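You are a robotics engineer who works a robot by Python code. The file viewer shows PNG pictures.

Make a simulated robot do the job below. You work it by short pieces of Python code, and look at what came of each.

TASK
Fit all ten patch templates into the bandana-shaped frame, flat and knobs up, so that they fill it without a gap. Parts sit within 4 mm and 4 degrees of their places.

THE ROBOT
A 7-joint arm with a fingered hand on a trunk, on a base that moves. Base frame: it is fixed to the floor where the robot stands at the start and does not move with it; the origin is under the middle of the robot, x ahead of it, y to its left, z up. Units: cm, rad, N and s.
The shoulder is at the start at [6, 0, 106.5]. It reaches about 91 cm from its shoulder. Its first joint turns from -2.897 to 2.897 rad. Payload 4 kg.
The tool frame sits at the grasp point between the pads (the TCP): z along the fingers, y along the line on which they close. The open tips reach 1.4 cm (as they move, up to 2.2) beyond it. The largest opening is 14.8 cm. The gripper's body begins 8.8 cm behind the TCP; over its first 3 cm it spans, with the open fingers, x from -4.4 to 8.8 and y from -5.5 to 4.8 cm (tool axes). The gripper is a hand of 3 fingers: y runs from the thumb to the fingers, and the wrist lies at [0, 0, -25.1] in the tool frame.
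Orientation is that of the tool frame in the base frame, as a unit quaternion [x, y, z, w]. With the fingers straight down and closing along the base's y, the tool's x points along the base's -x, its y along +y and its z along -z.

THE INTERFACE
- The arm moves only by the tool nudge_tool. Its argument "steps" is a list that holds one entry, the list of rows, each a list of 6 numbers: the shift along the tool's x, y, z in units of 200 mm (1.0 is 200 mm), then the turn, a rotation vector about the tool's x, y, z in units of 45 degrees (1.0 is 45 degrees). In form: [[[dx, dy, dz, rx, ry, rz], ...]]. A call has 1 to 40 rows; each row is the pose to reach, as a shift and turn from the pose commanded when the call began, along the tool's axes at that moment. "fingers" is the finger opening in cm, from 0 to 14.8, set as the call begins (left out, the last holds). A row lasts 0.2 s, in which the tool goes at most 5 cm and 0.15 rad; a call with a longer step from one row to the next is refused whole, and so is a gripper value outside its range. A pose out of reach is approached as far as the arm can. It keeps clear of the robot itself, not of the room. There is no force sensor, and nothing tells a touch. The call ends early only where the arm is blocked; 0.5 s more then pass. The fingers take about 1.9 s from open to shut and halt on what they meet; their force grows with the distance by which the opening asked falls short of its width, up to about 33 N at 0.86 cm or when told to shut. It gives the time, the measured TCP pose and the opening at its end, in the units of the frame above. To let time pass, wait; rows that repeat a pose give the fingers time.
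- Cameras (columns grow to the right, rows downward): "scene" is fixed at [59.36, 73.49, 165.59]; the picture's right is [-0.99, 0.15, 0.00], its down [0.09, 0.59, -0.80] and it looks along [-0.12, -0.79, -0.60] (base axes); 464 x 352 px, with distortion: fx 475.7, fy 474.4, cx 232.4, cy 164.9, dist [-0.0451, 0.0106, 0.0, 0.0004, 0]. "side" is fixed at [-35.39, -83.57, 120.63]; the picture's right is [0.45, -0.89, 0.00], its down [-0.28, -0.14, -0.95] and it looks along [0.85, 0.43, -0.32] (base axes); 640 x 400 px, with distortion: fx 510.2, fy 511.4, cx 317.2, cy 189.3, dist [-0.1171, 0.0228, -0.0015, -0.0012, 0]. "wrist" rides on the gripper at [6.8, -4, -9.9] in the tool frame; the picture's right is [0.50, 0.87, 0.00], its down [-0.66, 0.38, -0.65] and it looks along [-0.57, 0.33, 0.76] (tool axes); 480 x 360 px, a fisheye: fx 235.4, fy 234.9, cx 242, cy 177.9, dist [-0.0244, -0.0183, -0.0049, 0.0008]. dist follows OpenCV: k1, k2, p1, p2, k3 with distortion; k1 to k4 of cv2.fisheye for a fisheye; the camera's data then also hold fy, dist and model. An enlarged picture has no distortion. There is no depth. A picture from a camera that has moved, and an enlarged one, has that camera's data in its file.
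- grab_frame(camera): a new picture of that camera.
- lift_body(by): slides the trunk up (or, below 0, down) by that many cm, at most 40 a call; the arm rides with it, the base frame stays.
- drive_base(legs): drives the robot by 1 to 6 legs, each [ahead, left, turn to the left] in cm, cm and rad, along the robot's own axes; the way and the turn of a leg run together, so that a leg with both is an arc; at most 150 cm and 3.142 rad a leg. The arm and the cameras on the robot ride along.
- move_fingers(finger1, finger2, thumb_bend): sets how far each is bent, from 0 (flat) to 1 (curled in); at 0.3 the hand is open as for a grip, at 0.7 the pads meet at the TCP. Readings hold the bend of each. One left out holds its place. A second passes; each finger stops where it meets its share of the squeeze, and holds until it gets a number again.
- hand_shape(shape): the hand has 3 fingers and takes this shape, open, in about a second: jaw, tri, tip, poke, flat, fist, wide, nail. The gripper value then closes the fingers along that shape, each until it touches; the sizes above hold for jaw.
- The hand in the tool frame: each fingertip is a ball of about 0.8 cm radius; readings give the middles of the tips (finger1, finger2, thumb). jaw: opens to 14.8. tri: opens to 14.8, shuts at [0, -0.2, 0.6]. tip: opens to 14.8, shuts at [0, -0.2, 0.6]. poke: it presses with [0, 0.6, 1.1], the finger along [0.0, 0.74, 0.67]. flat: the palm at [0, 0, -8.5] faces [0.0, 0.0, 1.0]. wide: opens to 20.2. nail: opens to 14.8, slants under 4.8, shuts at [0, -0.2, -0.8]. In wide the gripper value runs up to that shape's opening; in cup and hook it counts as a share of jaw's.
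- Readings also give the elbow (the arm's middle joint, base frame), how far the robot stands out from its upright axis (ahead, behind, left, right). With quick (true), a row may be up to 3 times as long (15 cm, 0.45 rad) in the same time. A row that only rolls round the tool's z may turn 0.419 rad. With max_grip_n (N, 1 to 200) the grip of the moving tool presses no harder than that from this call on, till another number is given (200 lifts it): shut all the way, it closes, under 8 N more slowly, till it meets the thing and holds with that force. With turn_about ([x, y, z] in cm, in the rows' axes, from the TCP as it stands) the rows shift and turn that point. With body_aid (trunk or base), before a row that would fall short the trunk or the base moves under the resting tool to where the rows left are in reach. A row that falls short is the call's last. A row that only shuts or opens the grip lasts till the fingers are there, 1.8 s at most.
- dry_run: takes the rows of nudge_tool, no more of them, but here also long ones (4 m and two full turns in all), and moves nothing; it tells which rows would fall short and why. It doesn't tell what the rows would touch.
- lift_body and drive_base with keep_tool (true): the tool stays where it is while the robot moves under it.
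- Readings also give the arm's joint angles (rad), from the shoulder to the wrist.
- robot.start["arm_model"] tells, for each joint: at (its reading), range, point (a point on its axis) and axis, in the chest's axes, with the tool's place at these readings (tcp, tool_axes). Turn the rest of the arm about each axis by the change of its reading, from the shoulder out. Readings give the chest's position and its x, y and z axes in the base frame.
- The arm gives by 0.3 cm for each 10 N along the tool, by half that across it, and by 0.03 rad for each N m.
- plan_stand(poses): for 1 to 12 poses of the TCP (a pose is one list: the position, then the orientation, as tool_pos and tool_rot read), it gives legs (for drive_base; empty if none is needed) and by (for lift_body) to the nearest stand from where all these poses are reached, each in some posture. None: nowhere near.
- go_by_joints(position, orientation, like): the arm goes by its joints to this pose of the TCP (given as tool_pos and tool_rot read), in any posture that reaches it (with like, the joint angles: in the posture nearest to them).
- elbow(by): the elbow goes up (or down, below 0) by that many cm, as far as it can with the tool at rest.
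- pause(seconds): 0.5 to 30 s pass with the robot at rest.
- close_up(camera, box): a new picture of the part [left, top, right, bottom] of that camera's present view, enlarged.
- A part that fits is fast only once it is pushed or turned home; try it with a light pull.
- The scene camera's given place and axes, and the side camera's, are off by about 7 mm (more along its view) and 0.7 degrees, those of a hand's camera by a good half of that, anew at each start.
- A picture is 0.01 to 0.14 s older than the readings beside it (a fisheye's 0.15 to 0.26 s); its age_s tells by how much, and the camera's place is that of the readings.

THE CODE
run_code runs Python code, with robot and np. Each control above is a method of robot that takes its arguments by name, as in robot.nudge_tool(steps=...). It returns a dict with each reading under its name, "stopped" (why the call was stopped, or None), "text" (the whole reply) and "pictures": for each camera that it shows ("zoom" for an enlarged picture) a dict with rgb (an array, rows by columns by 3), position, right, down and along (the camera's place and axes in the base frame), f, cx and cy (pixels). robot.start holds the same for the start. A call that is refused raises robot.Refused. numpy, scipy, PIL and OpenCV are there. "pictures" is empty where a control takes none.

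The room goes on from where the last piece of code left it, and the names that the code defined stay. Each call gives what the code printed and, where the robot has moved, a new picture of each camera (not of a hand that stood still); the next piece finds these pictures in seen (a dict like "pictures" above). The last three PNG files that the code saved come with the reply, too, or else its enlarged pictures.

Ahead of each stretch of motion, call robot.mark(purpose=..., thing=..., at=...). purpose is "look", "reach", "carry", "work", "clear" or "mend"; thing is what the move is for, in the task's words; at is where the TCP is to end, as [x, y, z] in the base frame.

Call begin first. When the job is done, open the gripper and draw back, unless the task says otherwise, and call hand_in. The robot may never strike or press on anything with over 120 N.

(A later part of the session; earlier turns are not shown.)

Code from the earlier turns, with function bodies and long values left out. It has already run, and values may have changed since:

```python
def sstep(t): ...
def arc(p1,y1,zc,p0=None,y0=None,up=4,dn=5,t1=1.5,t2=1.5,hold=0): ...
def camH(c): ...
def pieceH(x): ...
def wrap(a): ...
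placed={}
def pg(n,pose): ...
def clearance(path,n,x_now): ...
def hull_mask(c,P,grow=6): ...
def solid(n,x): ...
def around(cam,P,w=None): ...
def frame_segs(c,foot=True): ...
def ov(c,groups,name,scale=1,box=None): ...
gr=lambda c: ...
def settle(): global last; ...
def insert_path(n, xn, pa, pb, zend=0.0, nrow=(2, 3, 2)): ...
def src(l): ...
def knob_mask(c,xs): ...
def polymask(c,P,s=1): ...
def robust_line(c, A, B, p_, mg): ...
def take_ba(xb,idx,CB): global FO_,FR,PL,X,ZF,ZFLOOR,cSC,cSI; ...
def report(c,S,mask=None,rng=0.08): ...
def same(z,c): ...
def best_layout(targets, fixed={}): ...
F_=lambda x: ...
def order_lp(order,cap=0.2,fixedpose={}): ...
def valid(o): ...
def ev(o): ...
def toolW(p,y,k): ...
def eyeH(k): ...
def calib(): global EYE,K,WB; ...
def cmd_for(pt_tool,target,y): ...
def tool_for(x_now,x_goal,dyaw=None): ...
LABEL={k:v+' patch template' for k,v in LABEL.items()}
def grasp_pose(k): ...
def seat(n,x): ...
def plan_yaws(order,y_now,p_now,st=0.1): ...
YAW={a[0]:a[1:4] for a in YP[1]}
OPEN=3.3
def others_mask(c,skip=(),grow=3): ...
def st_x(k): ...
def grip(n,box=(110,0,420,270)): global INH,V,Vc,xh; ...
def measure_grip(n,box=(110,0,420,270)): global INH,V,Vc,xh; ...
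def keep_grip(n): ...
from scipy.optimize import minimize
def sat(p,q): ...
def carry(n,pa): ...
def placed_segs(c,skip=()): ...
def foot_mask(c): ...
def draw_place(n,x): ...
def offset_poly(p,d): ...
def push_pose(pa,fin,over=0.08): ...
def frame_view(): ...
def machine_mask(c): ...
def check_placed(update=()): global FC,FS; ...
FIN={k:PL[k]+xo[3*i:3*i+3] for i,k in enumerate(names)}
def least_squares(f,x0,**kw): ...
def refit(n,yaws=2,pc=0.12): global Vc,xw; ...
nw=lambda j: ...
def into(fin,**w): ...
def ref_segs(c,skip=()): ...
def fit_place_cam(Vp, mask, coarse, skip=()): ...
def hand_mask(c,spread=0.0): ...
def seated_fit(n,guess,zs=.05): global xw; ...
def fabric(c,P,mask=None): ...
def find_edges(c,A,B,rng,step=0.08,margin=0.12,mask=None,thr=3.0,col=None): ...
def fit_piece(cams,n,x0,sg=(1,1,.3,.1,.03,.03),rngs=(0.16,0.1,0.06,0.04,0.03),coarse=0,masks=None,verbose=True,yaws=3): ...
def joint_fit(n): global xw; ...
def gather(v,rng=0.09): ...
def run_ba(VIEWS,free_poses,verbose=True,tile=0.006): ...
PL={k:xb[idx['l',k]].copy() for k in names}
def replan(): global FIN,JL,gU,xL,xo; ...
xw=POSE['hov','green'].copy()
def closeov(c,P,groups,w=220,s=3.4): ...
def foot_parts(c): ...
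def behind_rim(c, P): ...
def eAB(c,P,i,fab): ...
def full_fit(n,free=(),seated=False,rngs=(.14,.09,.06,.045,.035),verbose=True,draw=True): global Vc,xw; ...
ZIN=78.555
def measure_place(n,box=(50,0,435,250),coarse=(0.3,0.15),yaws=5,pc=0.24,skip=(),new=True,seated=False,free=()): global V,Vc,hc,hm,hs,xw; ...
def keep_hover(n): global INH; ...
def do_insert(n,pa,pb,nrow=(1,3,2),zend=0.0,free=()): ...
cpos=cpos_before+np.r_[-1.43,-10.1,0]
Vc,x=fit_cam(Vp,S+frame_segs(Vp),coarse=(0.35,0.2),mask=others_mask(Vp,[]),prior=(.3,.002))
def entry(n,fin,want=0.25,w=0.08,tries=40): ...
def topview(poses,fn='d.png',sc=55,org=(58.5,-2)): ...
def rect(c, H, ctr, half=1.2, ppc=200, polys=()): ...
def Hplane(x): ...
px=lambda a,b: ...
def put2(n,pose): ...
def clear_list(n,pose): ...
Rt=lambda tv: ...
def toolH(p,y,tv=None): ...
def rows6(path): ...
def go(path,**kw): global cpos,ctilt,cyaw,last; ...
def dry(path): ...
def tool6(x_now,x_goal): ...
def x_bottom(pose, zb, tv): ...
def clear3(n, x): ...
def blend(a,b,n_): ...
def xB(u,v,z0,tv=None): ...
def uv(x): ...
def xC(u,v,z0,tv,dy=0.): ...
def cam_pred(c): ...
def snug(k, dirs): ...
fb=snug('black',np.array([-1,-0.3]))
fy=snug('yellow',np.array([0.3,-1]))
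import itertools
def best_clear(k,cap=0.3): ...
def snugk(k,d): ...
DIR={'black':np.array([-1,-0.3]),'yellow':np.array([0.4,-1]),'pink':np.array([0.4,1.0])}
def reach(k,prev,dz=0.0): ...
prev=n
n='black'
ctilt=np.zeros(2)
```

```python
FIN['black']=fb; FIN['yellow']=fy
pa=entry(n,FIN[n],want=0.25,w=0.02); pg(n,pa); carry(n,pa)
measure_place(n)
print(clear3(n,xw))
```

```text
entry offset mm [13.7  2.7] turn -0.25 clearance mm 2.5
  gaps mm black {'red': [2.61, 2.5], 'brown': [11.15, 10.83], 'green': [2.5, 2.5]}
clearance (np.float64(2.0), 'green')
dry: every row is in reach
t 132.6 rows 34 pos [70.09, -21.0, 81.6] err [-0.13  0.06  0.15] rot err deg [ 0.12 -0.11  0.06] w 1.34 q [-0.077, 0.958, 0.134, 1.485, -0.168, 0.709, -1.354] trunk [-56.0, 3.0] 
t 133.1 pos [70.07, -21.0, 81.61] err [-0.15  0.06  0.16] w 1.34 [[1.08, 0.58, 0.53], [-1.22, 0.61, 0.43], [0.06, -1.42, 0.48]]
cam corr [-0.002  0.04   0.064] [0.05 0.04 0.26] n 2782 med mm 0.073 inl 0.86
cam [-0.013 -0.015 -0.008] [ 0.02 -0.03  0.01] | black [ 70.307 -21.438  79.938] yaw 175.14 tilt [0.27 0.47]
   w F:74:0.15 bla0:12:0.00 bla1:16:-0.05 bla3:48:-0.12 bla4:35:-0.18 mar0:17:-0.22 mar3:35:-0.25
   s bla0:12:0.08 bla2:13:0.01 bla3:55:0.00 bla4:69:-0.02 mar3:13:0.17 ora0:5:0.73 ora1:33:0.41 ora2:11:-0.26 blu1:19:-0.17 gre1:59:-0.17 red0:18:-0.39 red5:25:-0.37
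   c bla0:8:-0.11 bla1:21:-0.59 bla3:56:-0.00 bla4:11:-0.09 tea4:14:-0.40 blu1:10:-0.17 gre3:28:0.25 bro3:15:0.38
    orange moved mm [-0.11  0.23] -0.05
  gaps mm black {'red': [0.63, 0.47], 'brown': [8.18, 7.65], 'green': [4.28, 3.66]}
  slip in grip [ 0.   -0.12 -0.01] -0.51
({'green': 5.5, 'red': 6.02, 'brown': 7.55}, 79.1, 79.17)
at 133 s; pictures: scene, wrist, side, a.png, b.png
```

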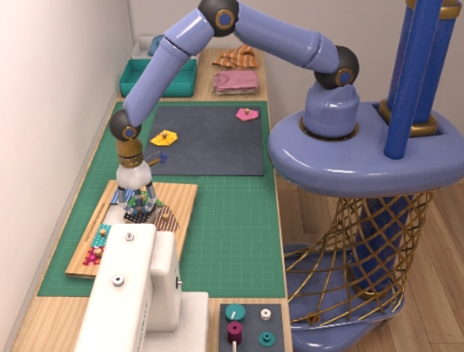

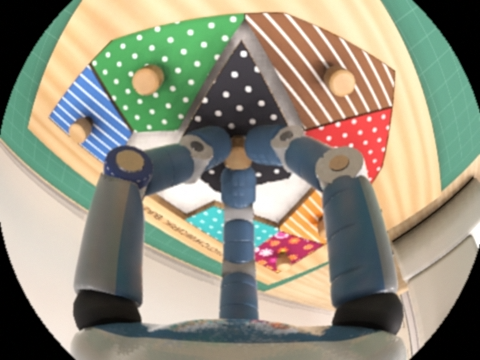

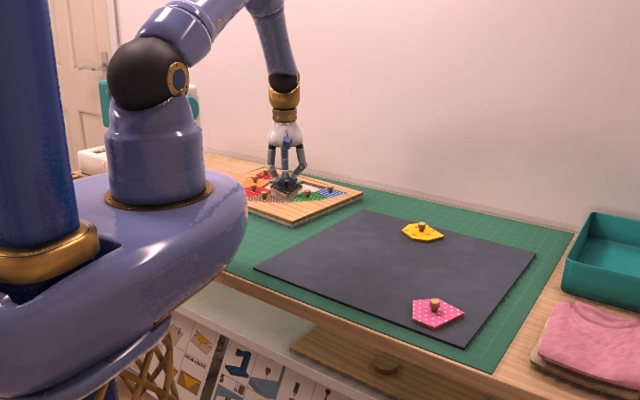

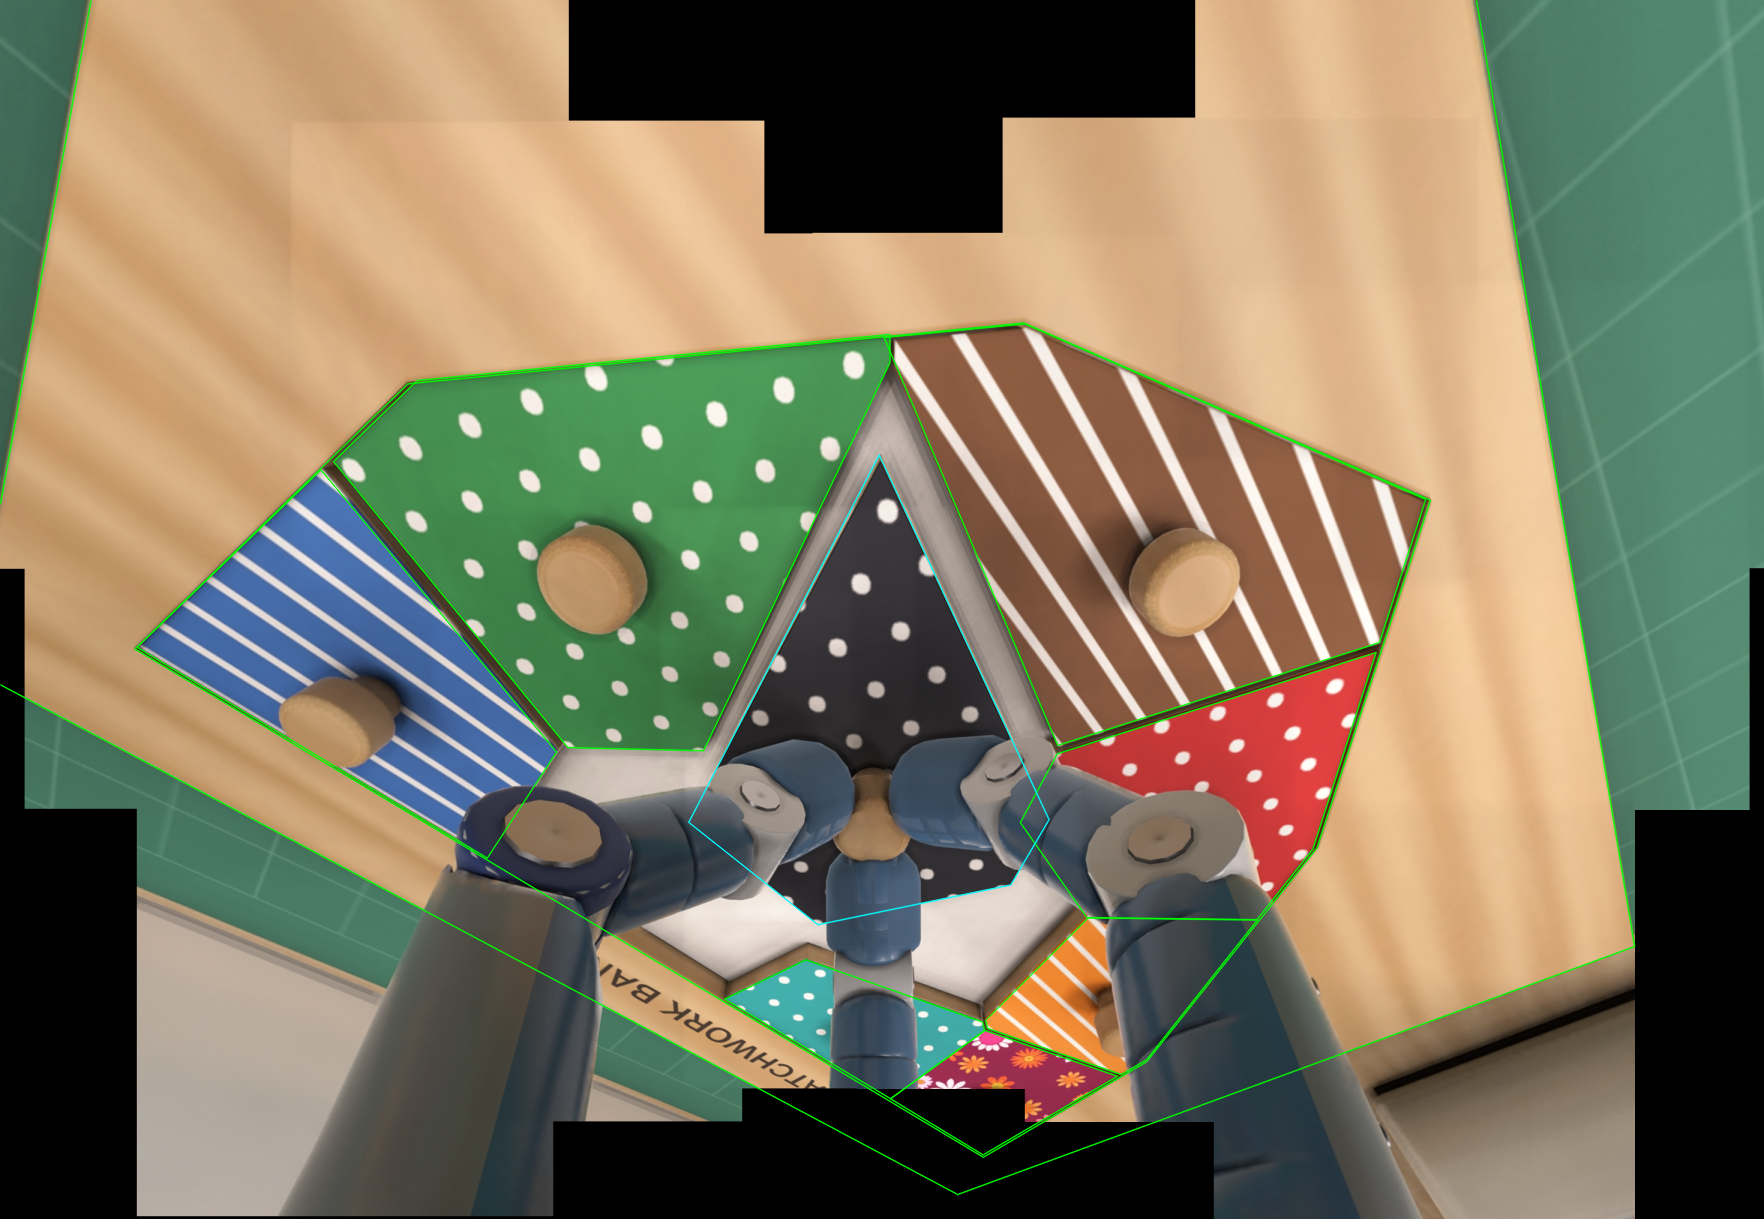

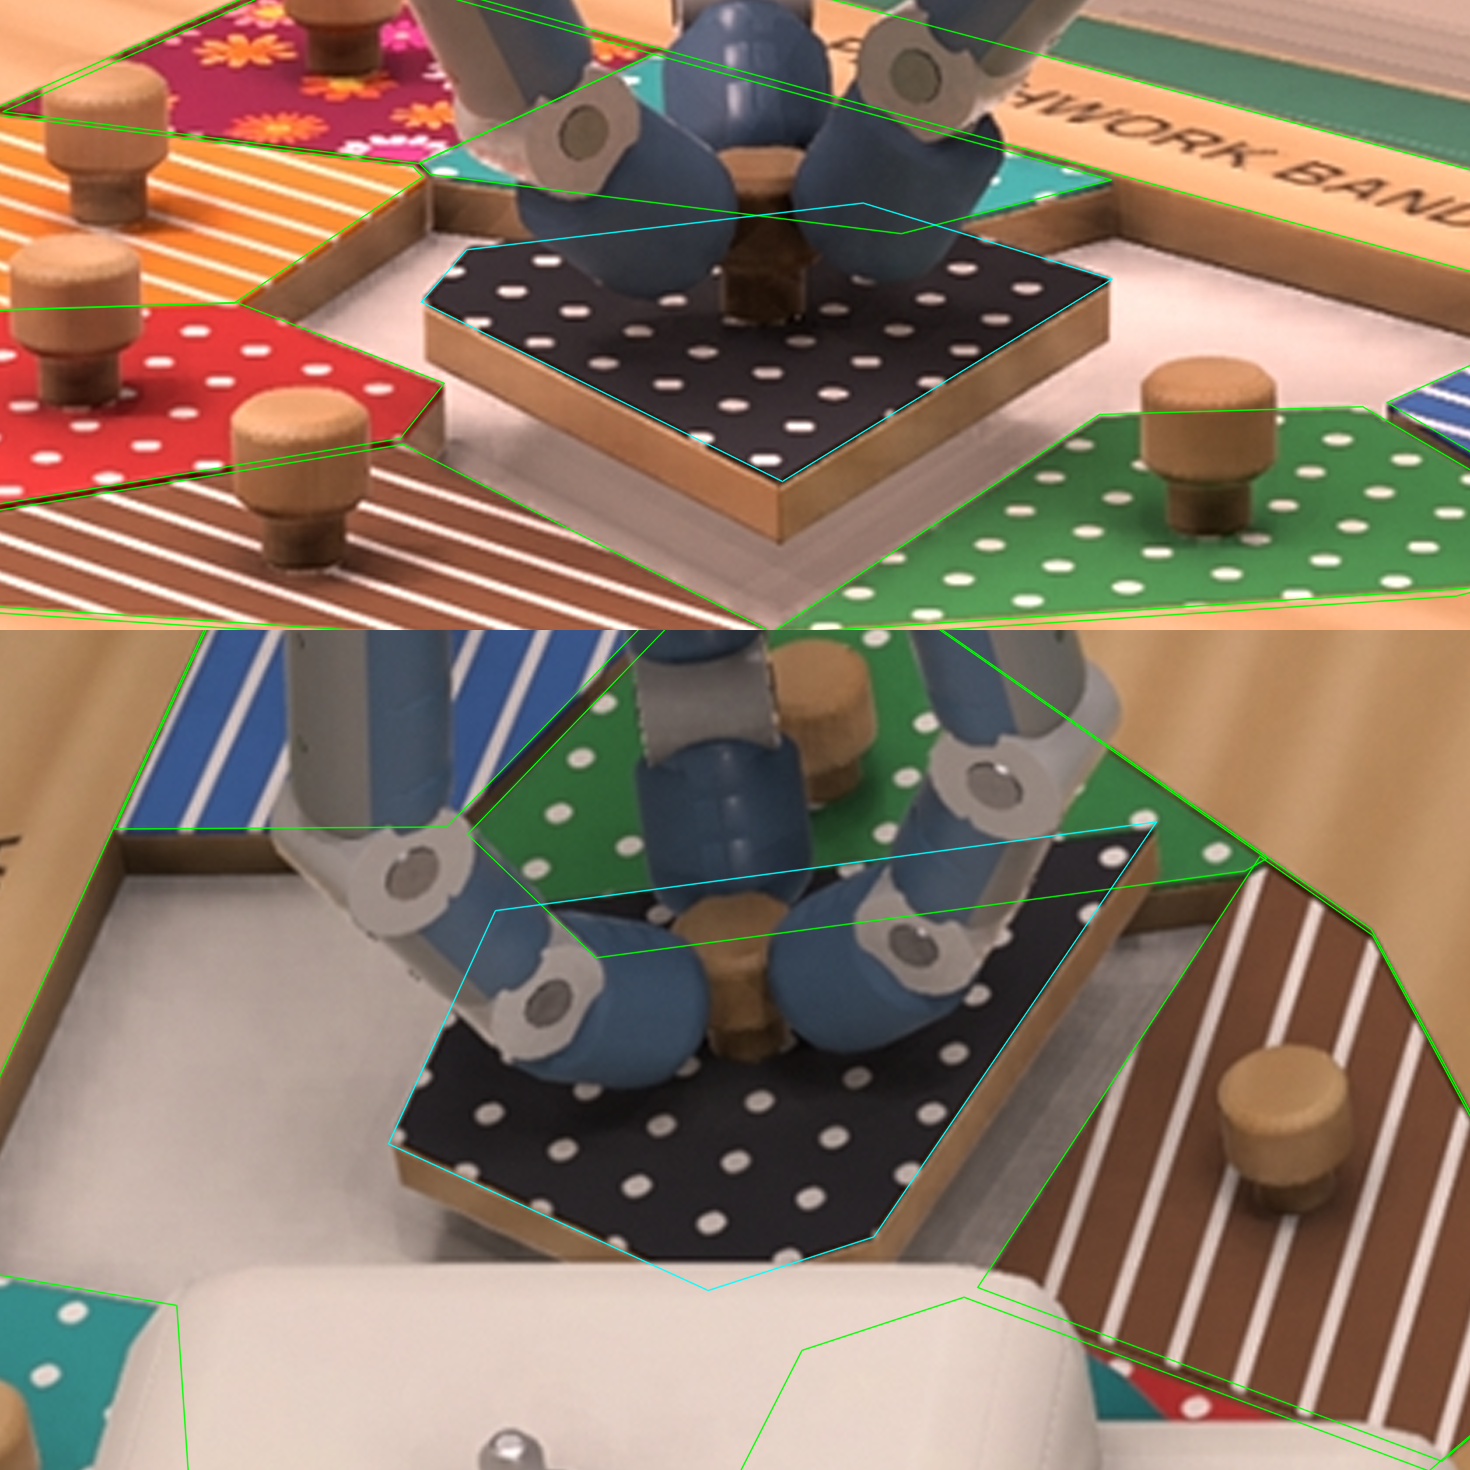

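```python
INH=np.linalg.inv(camH(Vc))@pieceH(xw)
FIN['black']=snugk('black',DIR['black']); pg(n,FIN[n])
pa=entry(n,FIN[n],want=0.25,w=0.02)+[0.02,-0.02,0]; pb=FIN[n]+[-0.12,-0.02,0]
robot.mark(purpose='carry',thing=LABEL[n],at=tool_for(xw,np.r_[pb[:2],ZIN,pb[2]])[0].round(1).tolist())
do_insert(n,pa,pb,(2,3,4),zend=0.0,free=())
print(clear3(n,xw))
```

```text
gaps mm black {'red': [1.34, 1.32], 'brown': [0.0, 0.03], 'green': [0.04, 0.0]}
entry offset mm [13.7  3. ] turn 0.02 clearance mm 2.5
t 135.2 rows 9 pos [68.85, -21.37, 80.22] err [-0.14  0.14  0.15] rot err deg [ 0.01 -0.23  0.23] w 1.37 q [-0.072, 0.958, 0.133, 1.543, -0.178, 0.648, -1.356] trunk [-56.0, 3.0] 
t 135.7 pos [68.85, -21.37, 80.2] err [-0.14  0.14  0.13] w 1.37 [[1.08, 0.58, 0.53], [-1.15, 0.73, 0.49], [0.06, -1.28, 0.48]]
cam corr [-0.003 -0.034  0.045] [ 0.12 -0.1   0.23] n 2033 med mm 0.067 inl 0.84
cam [ 0.012 -0.033 -0.005] [0.05 0.   0.04] | black [ 69.148 -21.929  78.581] yaw 175.69 tilt [-0.18  0.04]
   w bla0:10:0.03 bla1:16:-0.05 bla3:48:-0.05 bla4:11:-0.25 mar3:11:0.34 red0:5:-0.15
   s bla0:10:0.02 bla2:10:-0.16 bla3:51:-0.06 bla4:68:-0.09 ora0:6:0.70 ora1:37:0.34 ora2:12:-0.26 red5:24:-0.35
   c bla0:7:-0.08 bla1:10:-0.38 bla3:41:-0.00 bla4:9:-0.11 bro3:16:0.18
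  gaps mm black {'red': [1.87, 1.92], 'brown': [-0.19, 0.21], 'green': [-0.52, -0.43]}
  slip in grip [ 0.02 -0.05  0.04] 0.09
commanded [-1.233 -0.449 -1.386] camera moved [-1.163 -0.525 -1.413] patch moved [-1.159 -0.491 -1.358]
({'w4': 1.89, 'green': -0.54, 'red': 1.9, 'brown': -0.18}, 77.77, 77.79)
at 136 s; pictures: scene, wrist, side, a.png, b.png
```

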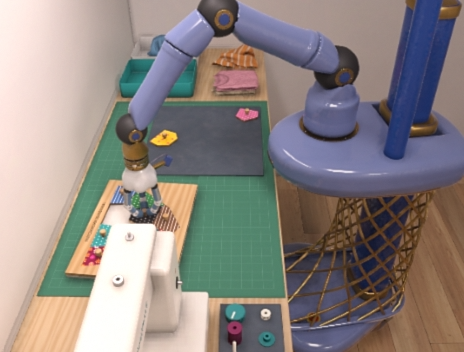

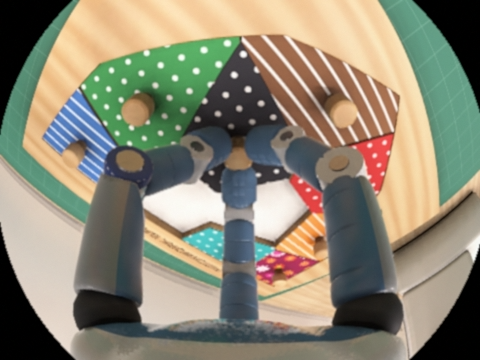

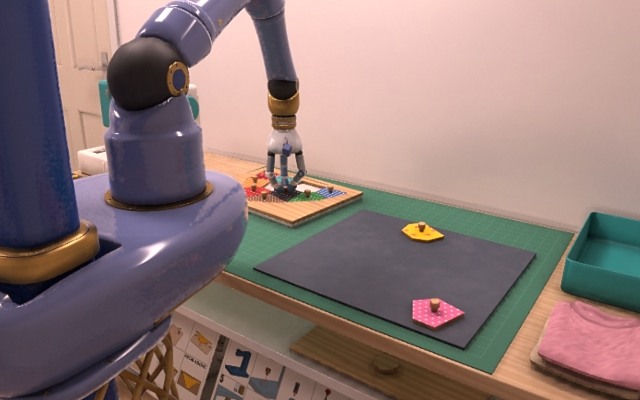

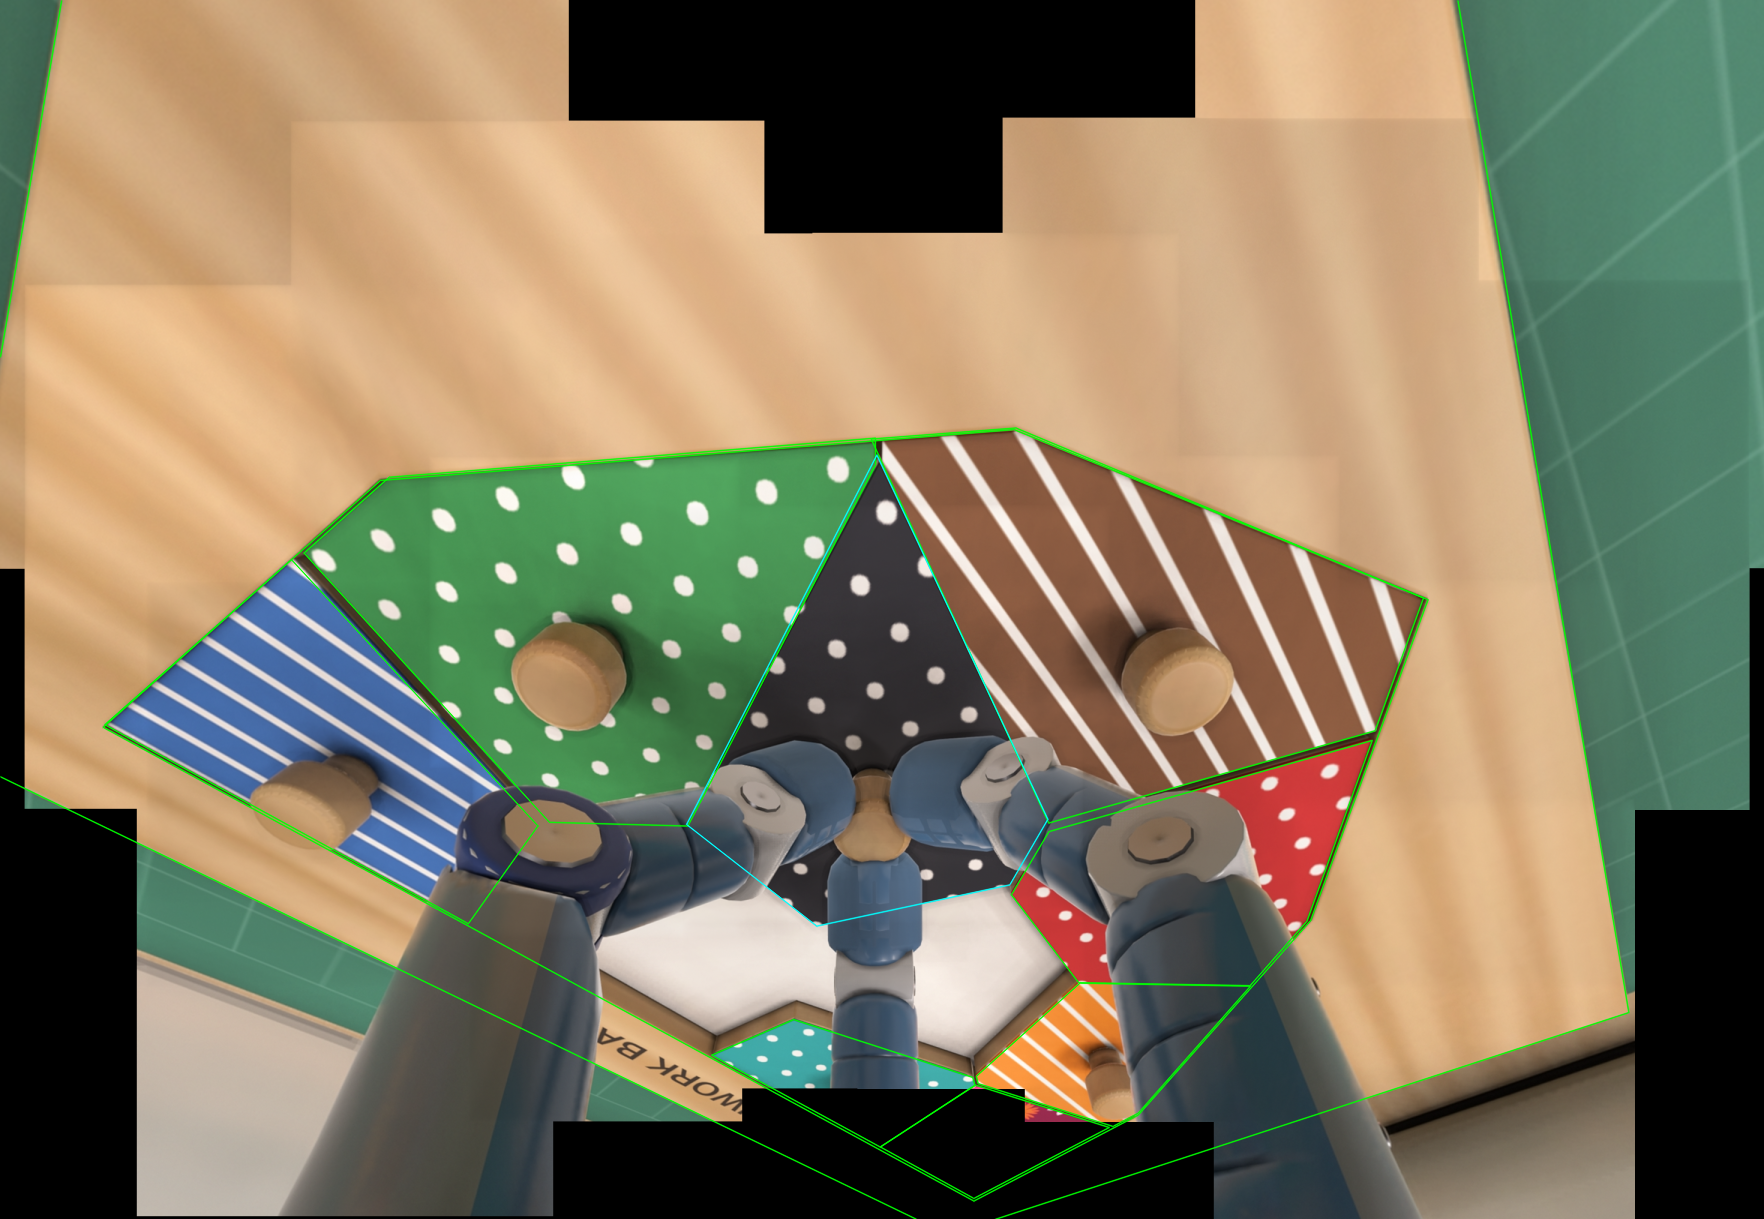

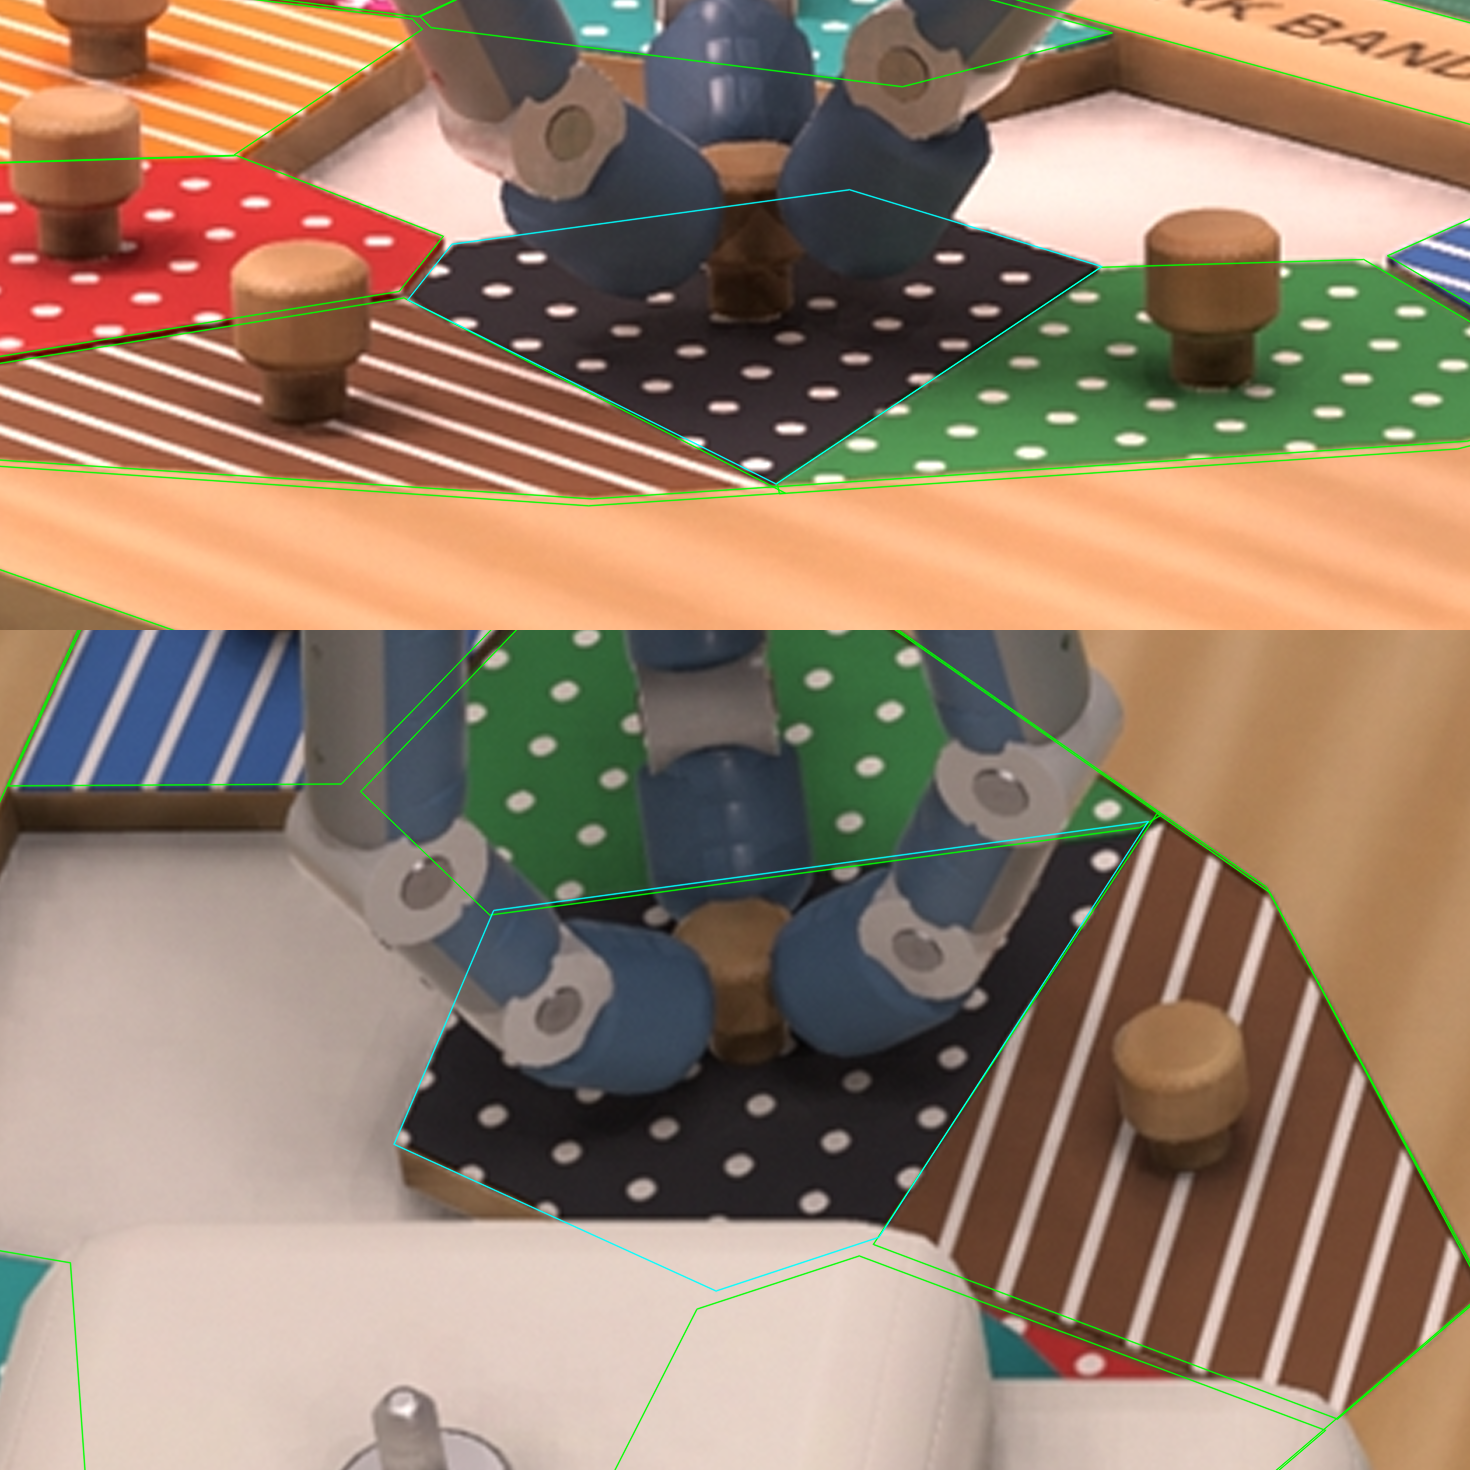

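```python
full_fit(n,free=('green','brown','orange'),seated=True,draw=False)
seat(n,xw); prev=n; n='yellow'; r=reach(n,prev,dz=-0.05)
sv={k:v.copy() for k,v in placed.items()}
check_placed()
print({k:(10*(placed[k]-sv[k])).round(2).tolist() for k in placed})
```

```text
cam [ 0.    -0.005  0.001] [ 0.01 -0.01  0.  ] | black [ 69.152 -21.927  78.579] yaw 175.68 tilt [-0.19  0.04]
   w bla0:10:0.04 bla1:16:-0.05 bla3:47:-0.05 bla4:15:-0.26 mar3:11:0.19
   s bla0:10:0.02 bla2:10:-0.16 bla3:50:-0.07 bla4:69:-0.08 mar0:4:-0.20 ora0:6:0.63 ora1:35:0.29 ora2:13:-0.20 red5:24:-0.34
   c bla0:7:-0.11 bla1:10:-0.42 bla3:40:0.01 bla4:9:-0.10
  gaps mm black {'red': [1.92, 1.96], 'brown': [-0.16, 0.44], 'green': [-0.32, -0.35]}
dry: every row is in reach
t 137.2 rows 1 pos [68.8, -21.35, 80.19] err [-0.19  0.16  0.12] rot err deg [ 0.   -0.11  0.23] w 3.23 q [-0.072, 0.96, 0.133, 1.543, -0.176, 0.649, -1.356] trunk [-56.0, 3.0] 
t 140.7 rows 16 pos [62.23, -58.35, 79.61] err [-0.09  0.12 -0.05] rot err deg [0.31 0.27 0.41] w 3.15 q [0.592, 0.995, 0.033, 1.478, -0.038, 0.677, -1.571] trunk [-56.0, 3.0] 
maroon xyz [80.232 -9.171 78.555] yaw 77.33 tilt [ 0. -0.] e0:25:-0.03 e1:10:0.01 e2:18:0.01 e3:19:0.33 | e0:20:-0.32 e1:20:0.04 e2:20:-0.15
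    moved mm [-0.05  0.01] -0.32
orange xyz [73.487 -9.82  78.555] yaw -46.81 tilt [ 0. -0.] e0:8:0.56 e1:35:0.04 e2:12:0.08 e3:36:0.54 e5:29:0.09 | 
    moved mm [-0.33  0.27] -0.05
teal xyz [ 79.624 -15.791  78.553] yaw 170.33 tilt [0. 0.] e0:62:-0.10 e1:48:-0.10 e3:70:0.03 e4:30:0.04 | e0:55:0.41 e1:32:0.06 e4:22:-0.03
    moved mm [0.48 0.27] -0.05
blue xyz [ 75.174 -31.511  78.556] yaw 145.99 tilt [-0. -0.] e0:20:0.11 e1:30:0.08 e2:43:0.03 | e1:31:0.33 e2:43:0.00 e3:46:0.14
    moved mm [-0.52 -0.12] 0.17
green xyz [ 69.486 -27.924  78.556] yaw -77.34 tilt [-0.01 -0.  ] e0:11:0.07 e1:77:0.03 e5:59:0.00 | e0:31:0.52 e1:65:0.29 e3:86:0.11 e4:24:0.46 e5:63:0.12
    moved mm [-0.17 -0.19] -0.48
red xyz [ 67.355 -13.527  78.555] yaw 145.15 tilt [-0.  0.] e0:21:-0.00 e1:50:-0.02 e2:24:-0.02 e5:28:-0.02 | 
    moved mm [0.01 0.06] -0.23
brown xyz [ 63.675 -19.127  78.555] yaw -145.04 tilt [ 0. -0.] e0:22:0.01 e2:13:0.06 e3:6:0.05 e4:56:-0.03 | e0:8:0.52 e1:11:-0.01 e2:66:-0.04 e3:18:0.13 e4:58:-0.01
    moved mm [ 0.04 -0.17] 0.34
black xyz [ 69.16  -21.899  78.553] yaw 175.37 tilt [0.   0.01] e0:48:-0.30 e1:34:-0.32 e2:15:-0.19 e3:69:-0.08 e4:85:0.02 | e0:34:-0.40 e1:12:-0.01 e3:55:-0.18 e4:71:-0.23
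    moved mm [0.08 0.27] -0.31
{'maroon': [0.0, 0.0, 0.0], 'orange': [0.0, 0.0, 0.0], 'teal': [0.0, 0.0, 0.0], 'blue': [0.0, 0.0, 0.0], 'green': [0.0, 0.0, 0.0], 'red': [0.0, 0.0, 0.0], 'brown': [0.0, 0.0, 0.0], 'black': [0.0, 0.0, 0.0]}
at 141 s; pictures: scene, wrist, side, b.png, c.png
```

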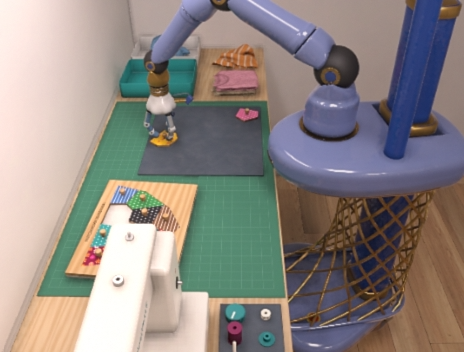

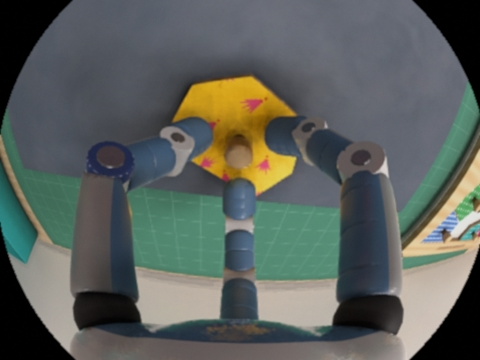

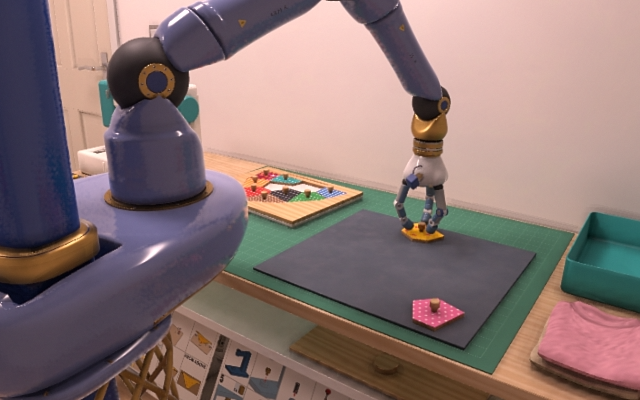

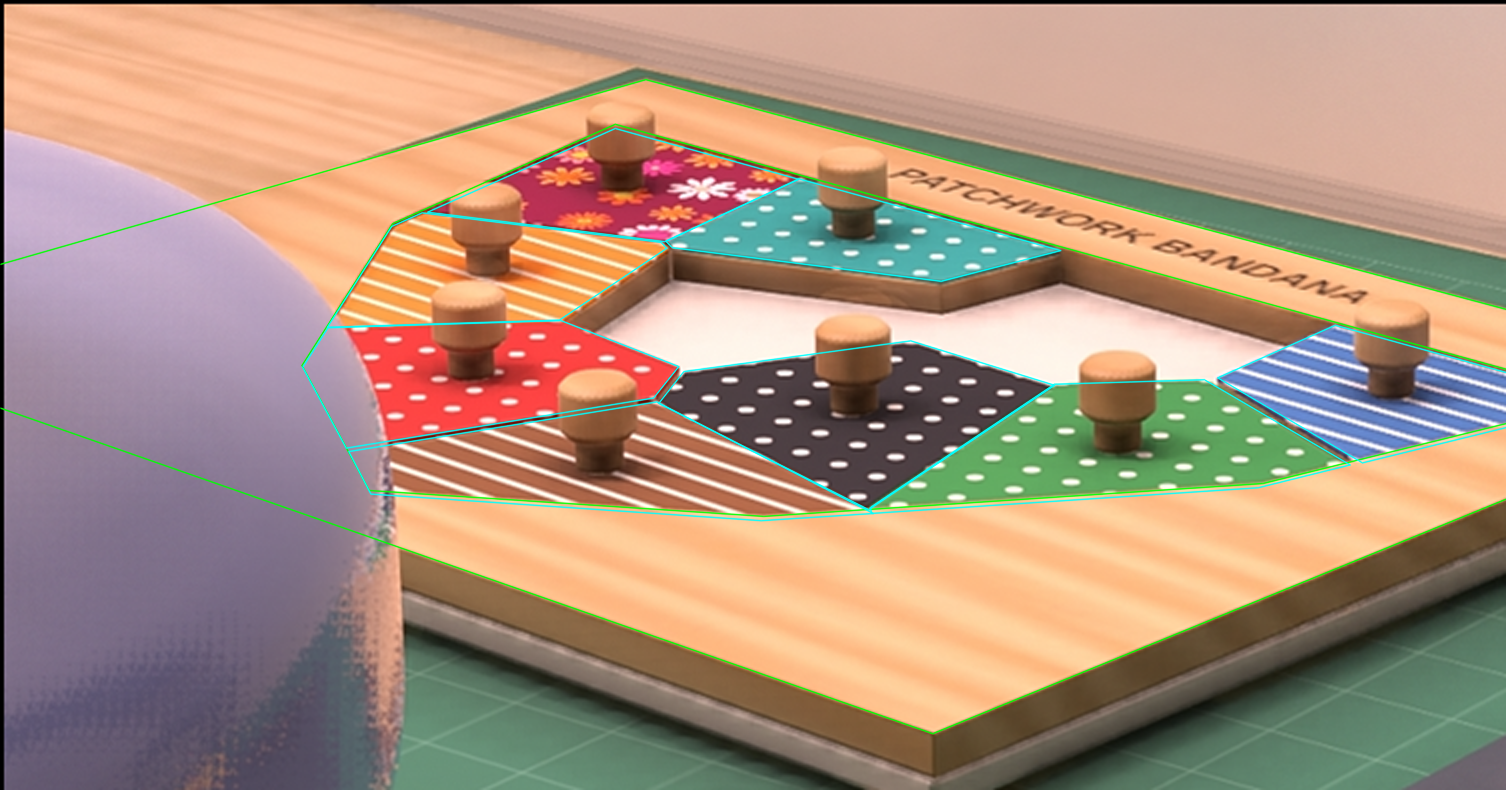

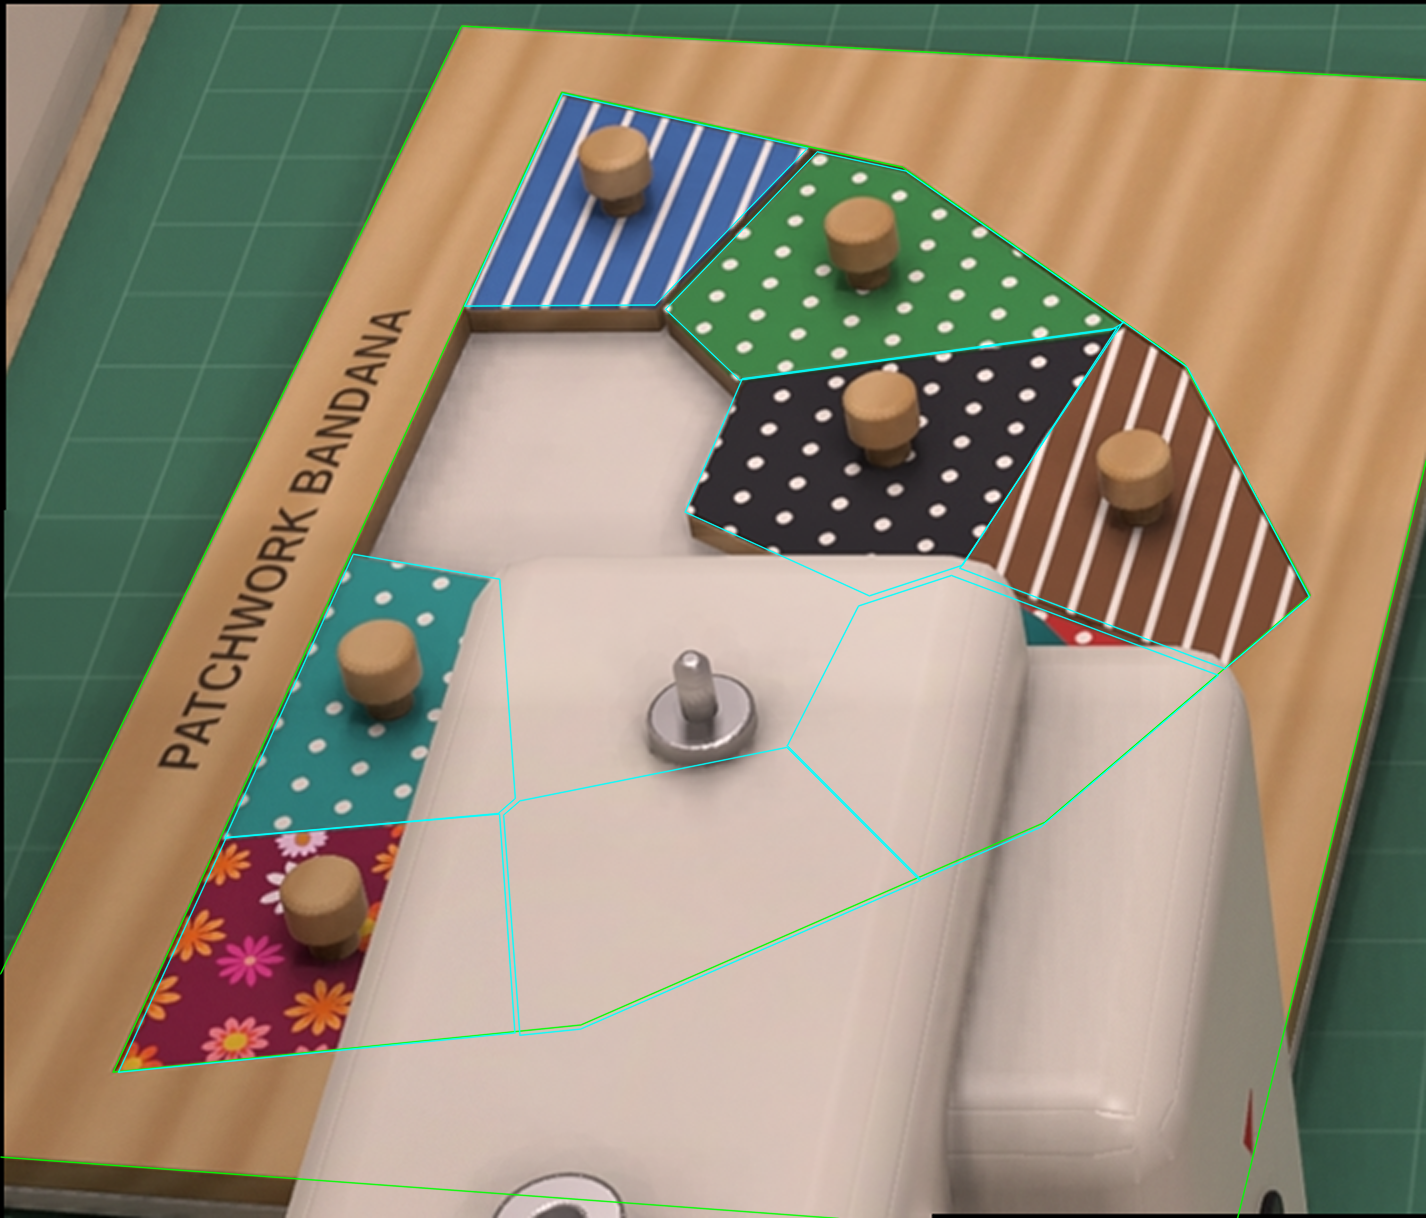

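```python
grip(n,box=(60,0,420,290))
```

```text
t 142.0 rows 1 pos [62.23, -58.34, 79.63] err [-0.09  0.13 -0.03] rot err deg [0.31 0.27 0.41] w 0.89 q [0.592, 0.993, 0.033, 1.48, -0.038, 0.675, -1.571] trunk [-56.0, 3.0] 
[[1.1, 0.72, 0.68], [-1.31, 0.8, 0.63], [0.04, -1.18, 0.53]]
cam corr [-0.037  0.079  0.056] [ 0.02 -0.04  0.04] n 226 med mm 0.014 inl 0.99
yellow xyz [ 62.573 -58.622  78.129] yaw -0.31 tilt [0.02 0.12] e1:28:0.02 e2:36:-0.03 e3:49:0.02 e4:13:-0.05
moved by [0.12 0.23] grip in tool [-0.13  0.17  1.88  1.  ]
at 142 s; pictures: scene, wrist, side, a.png
```

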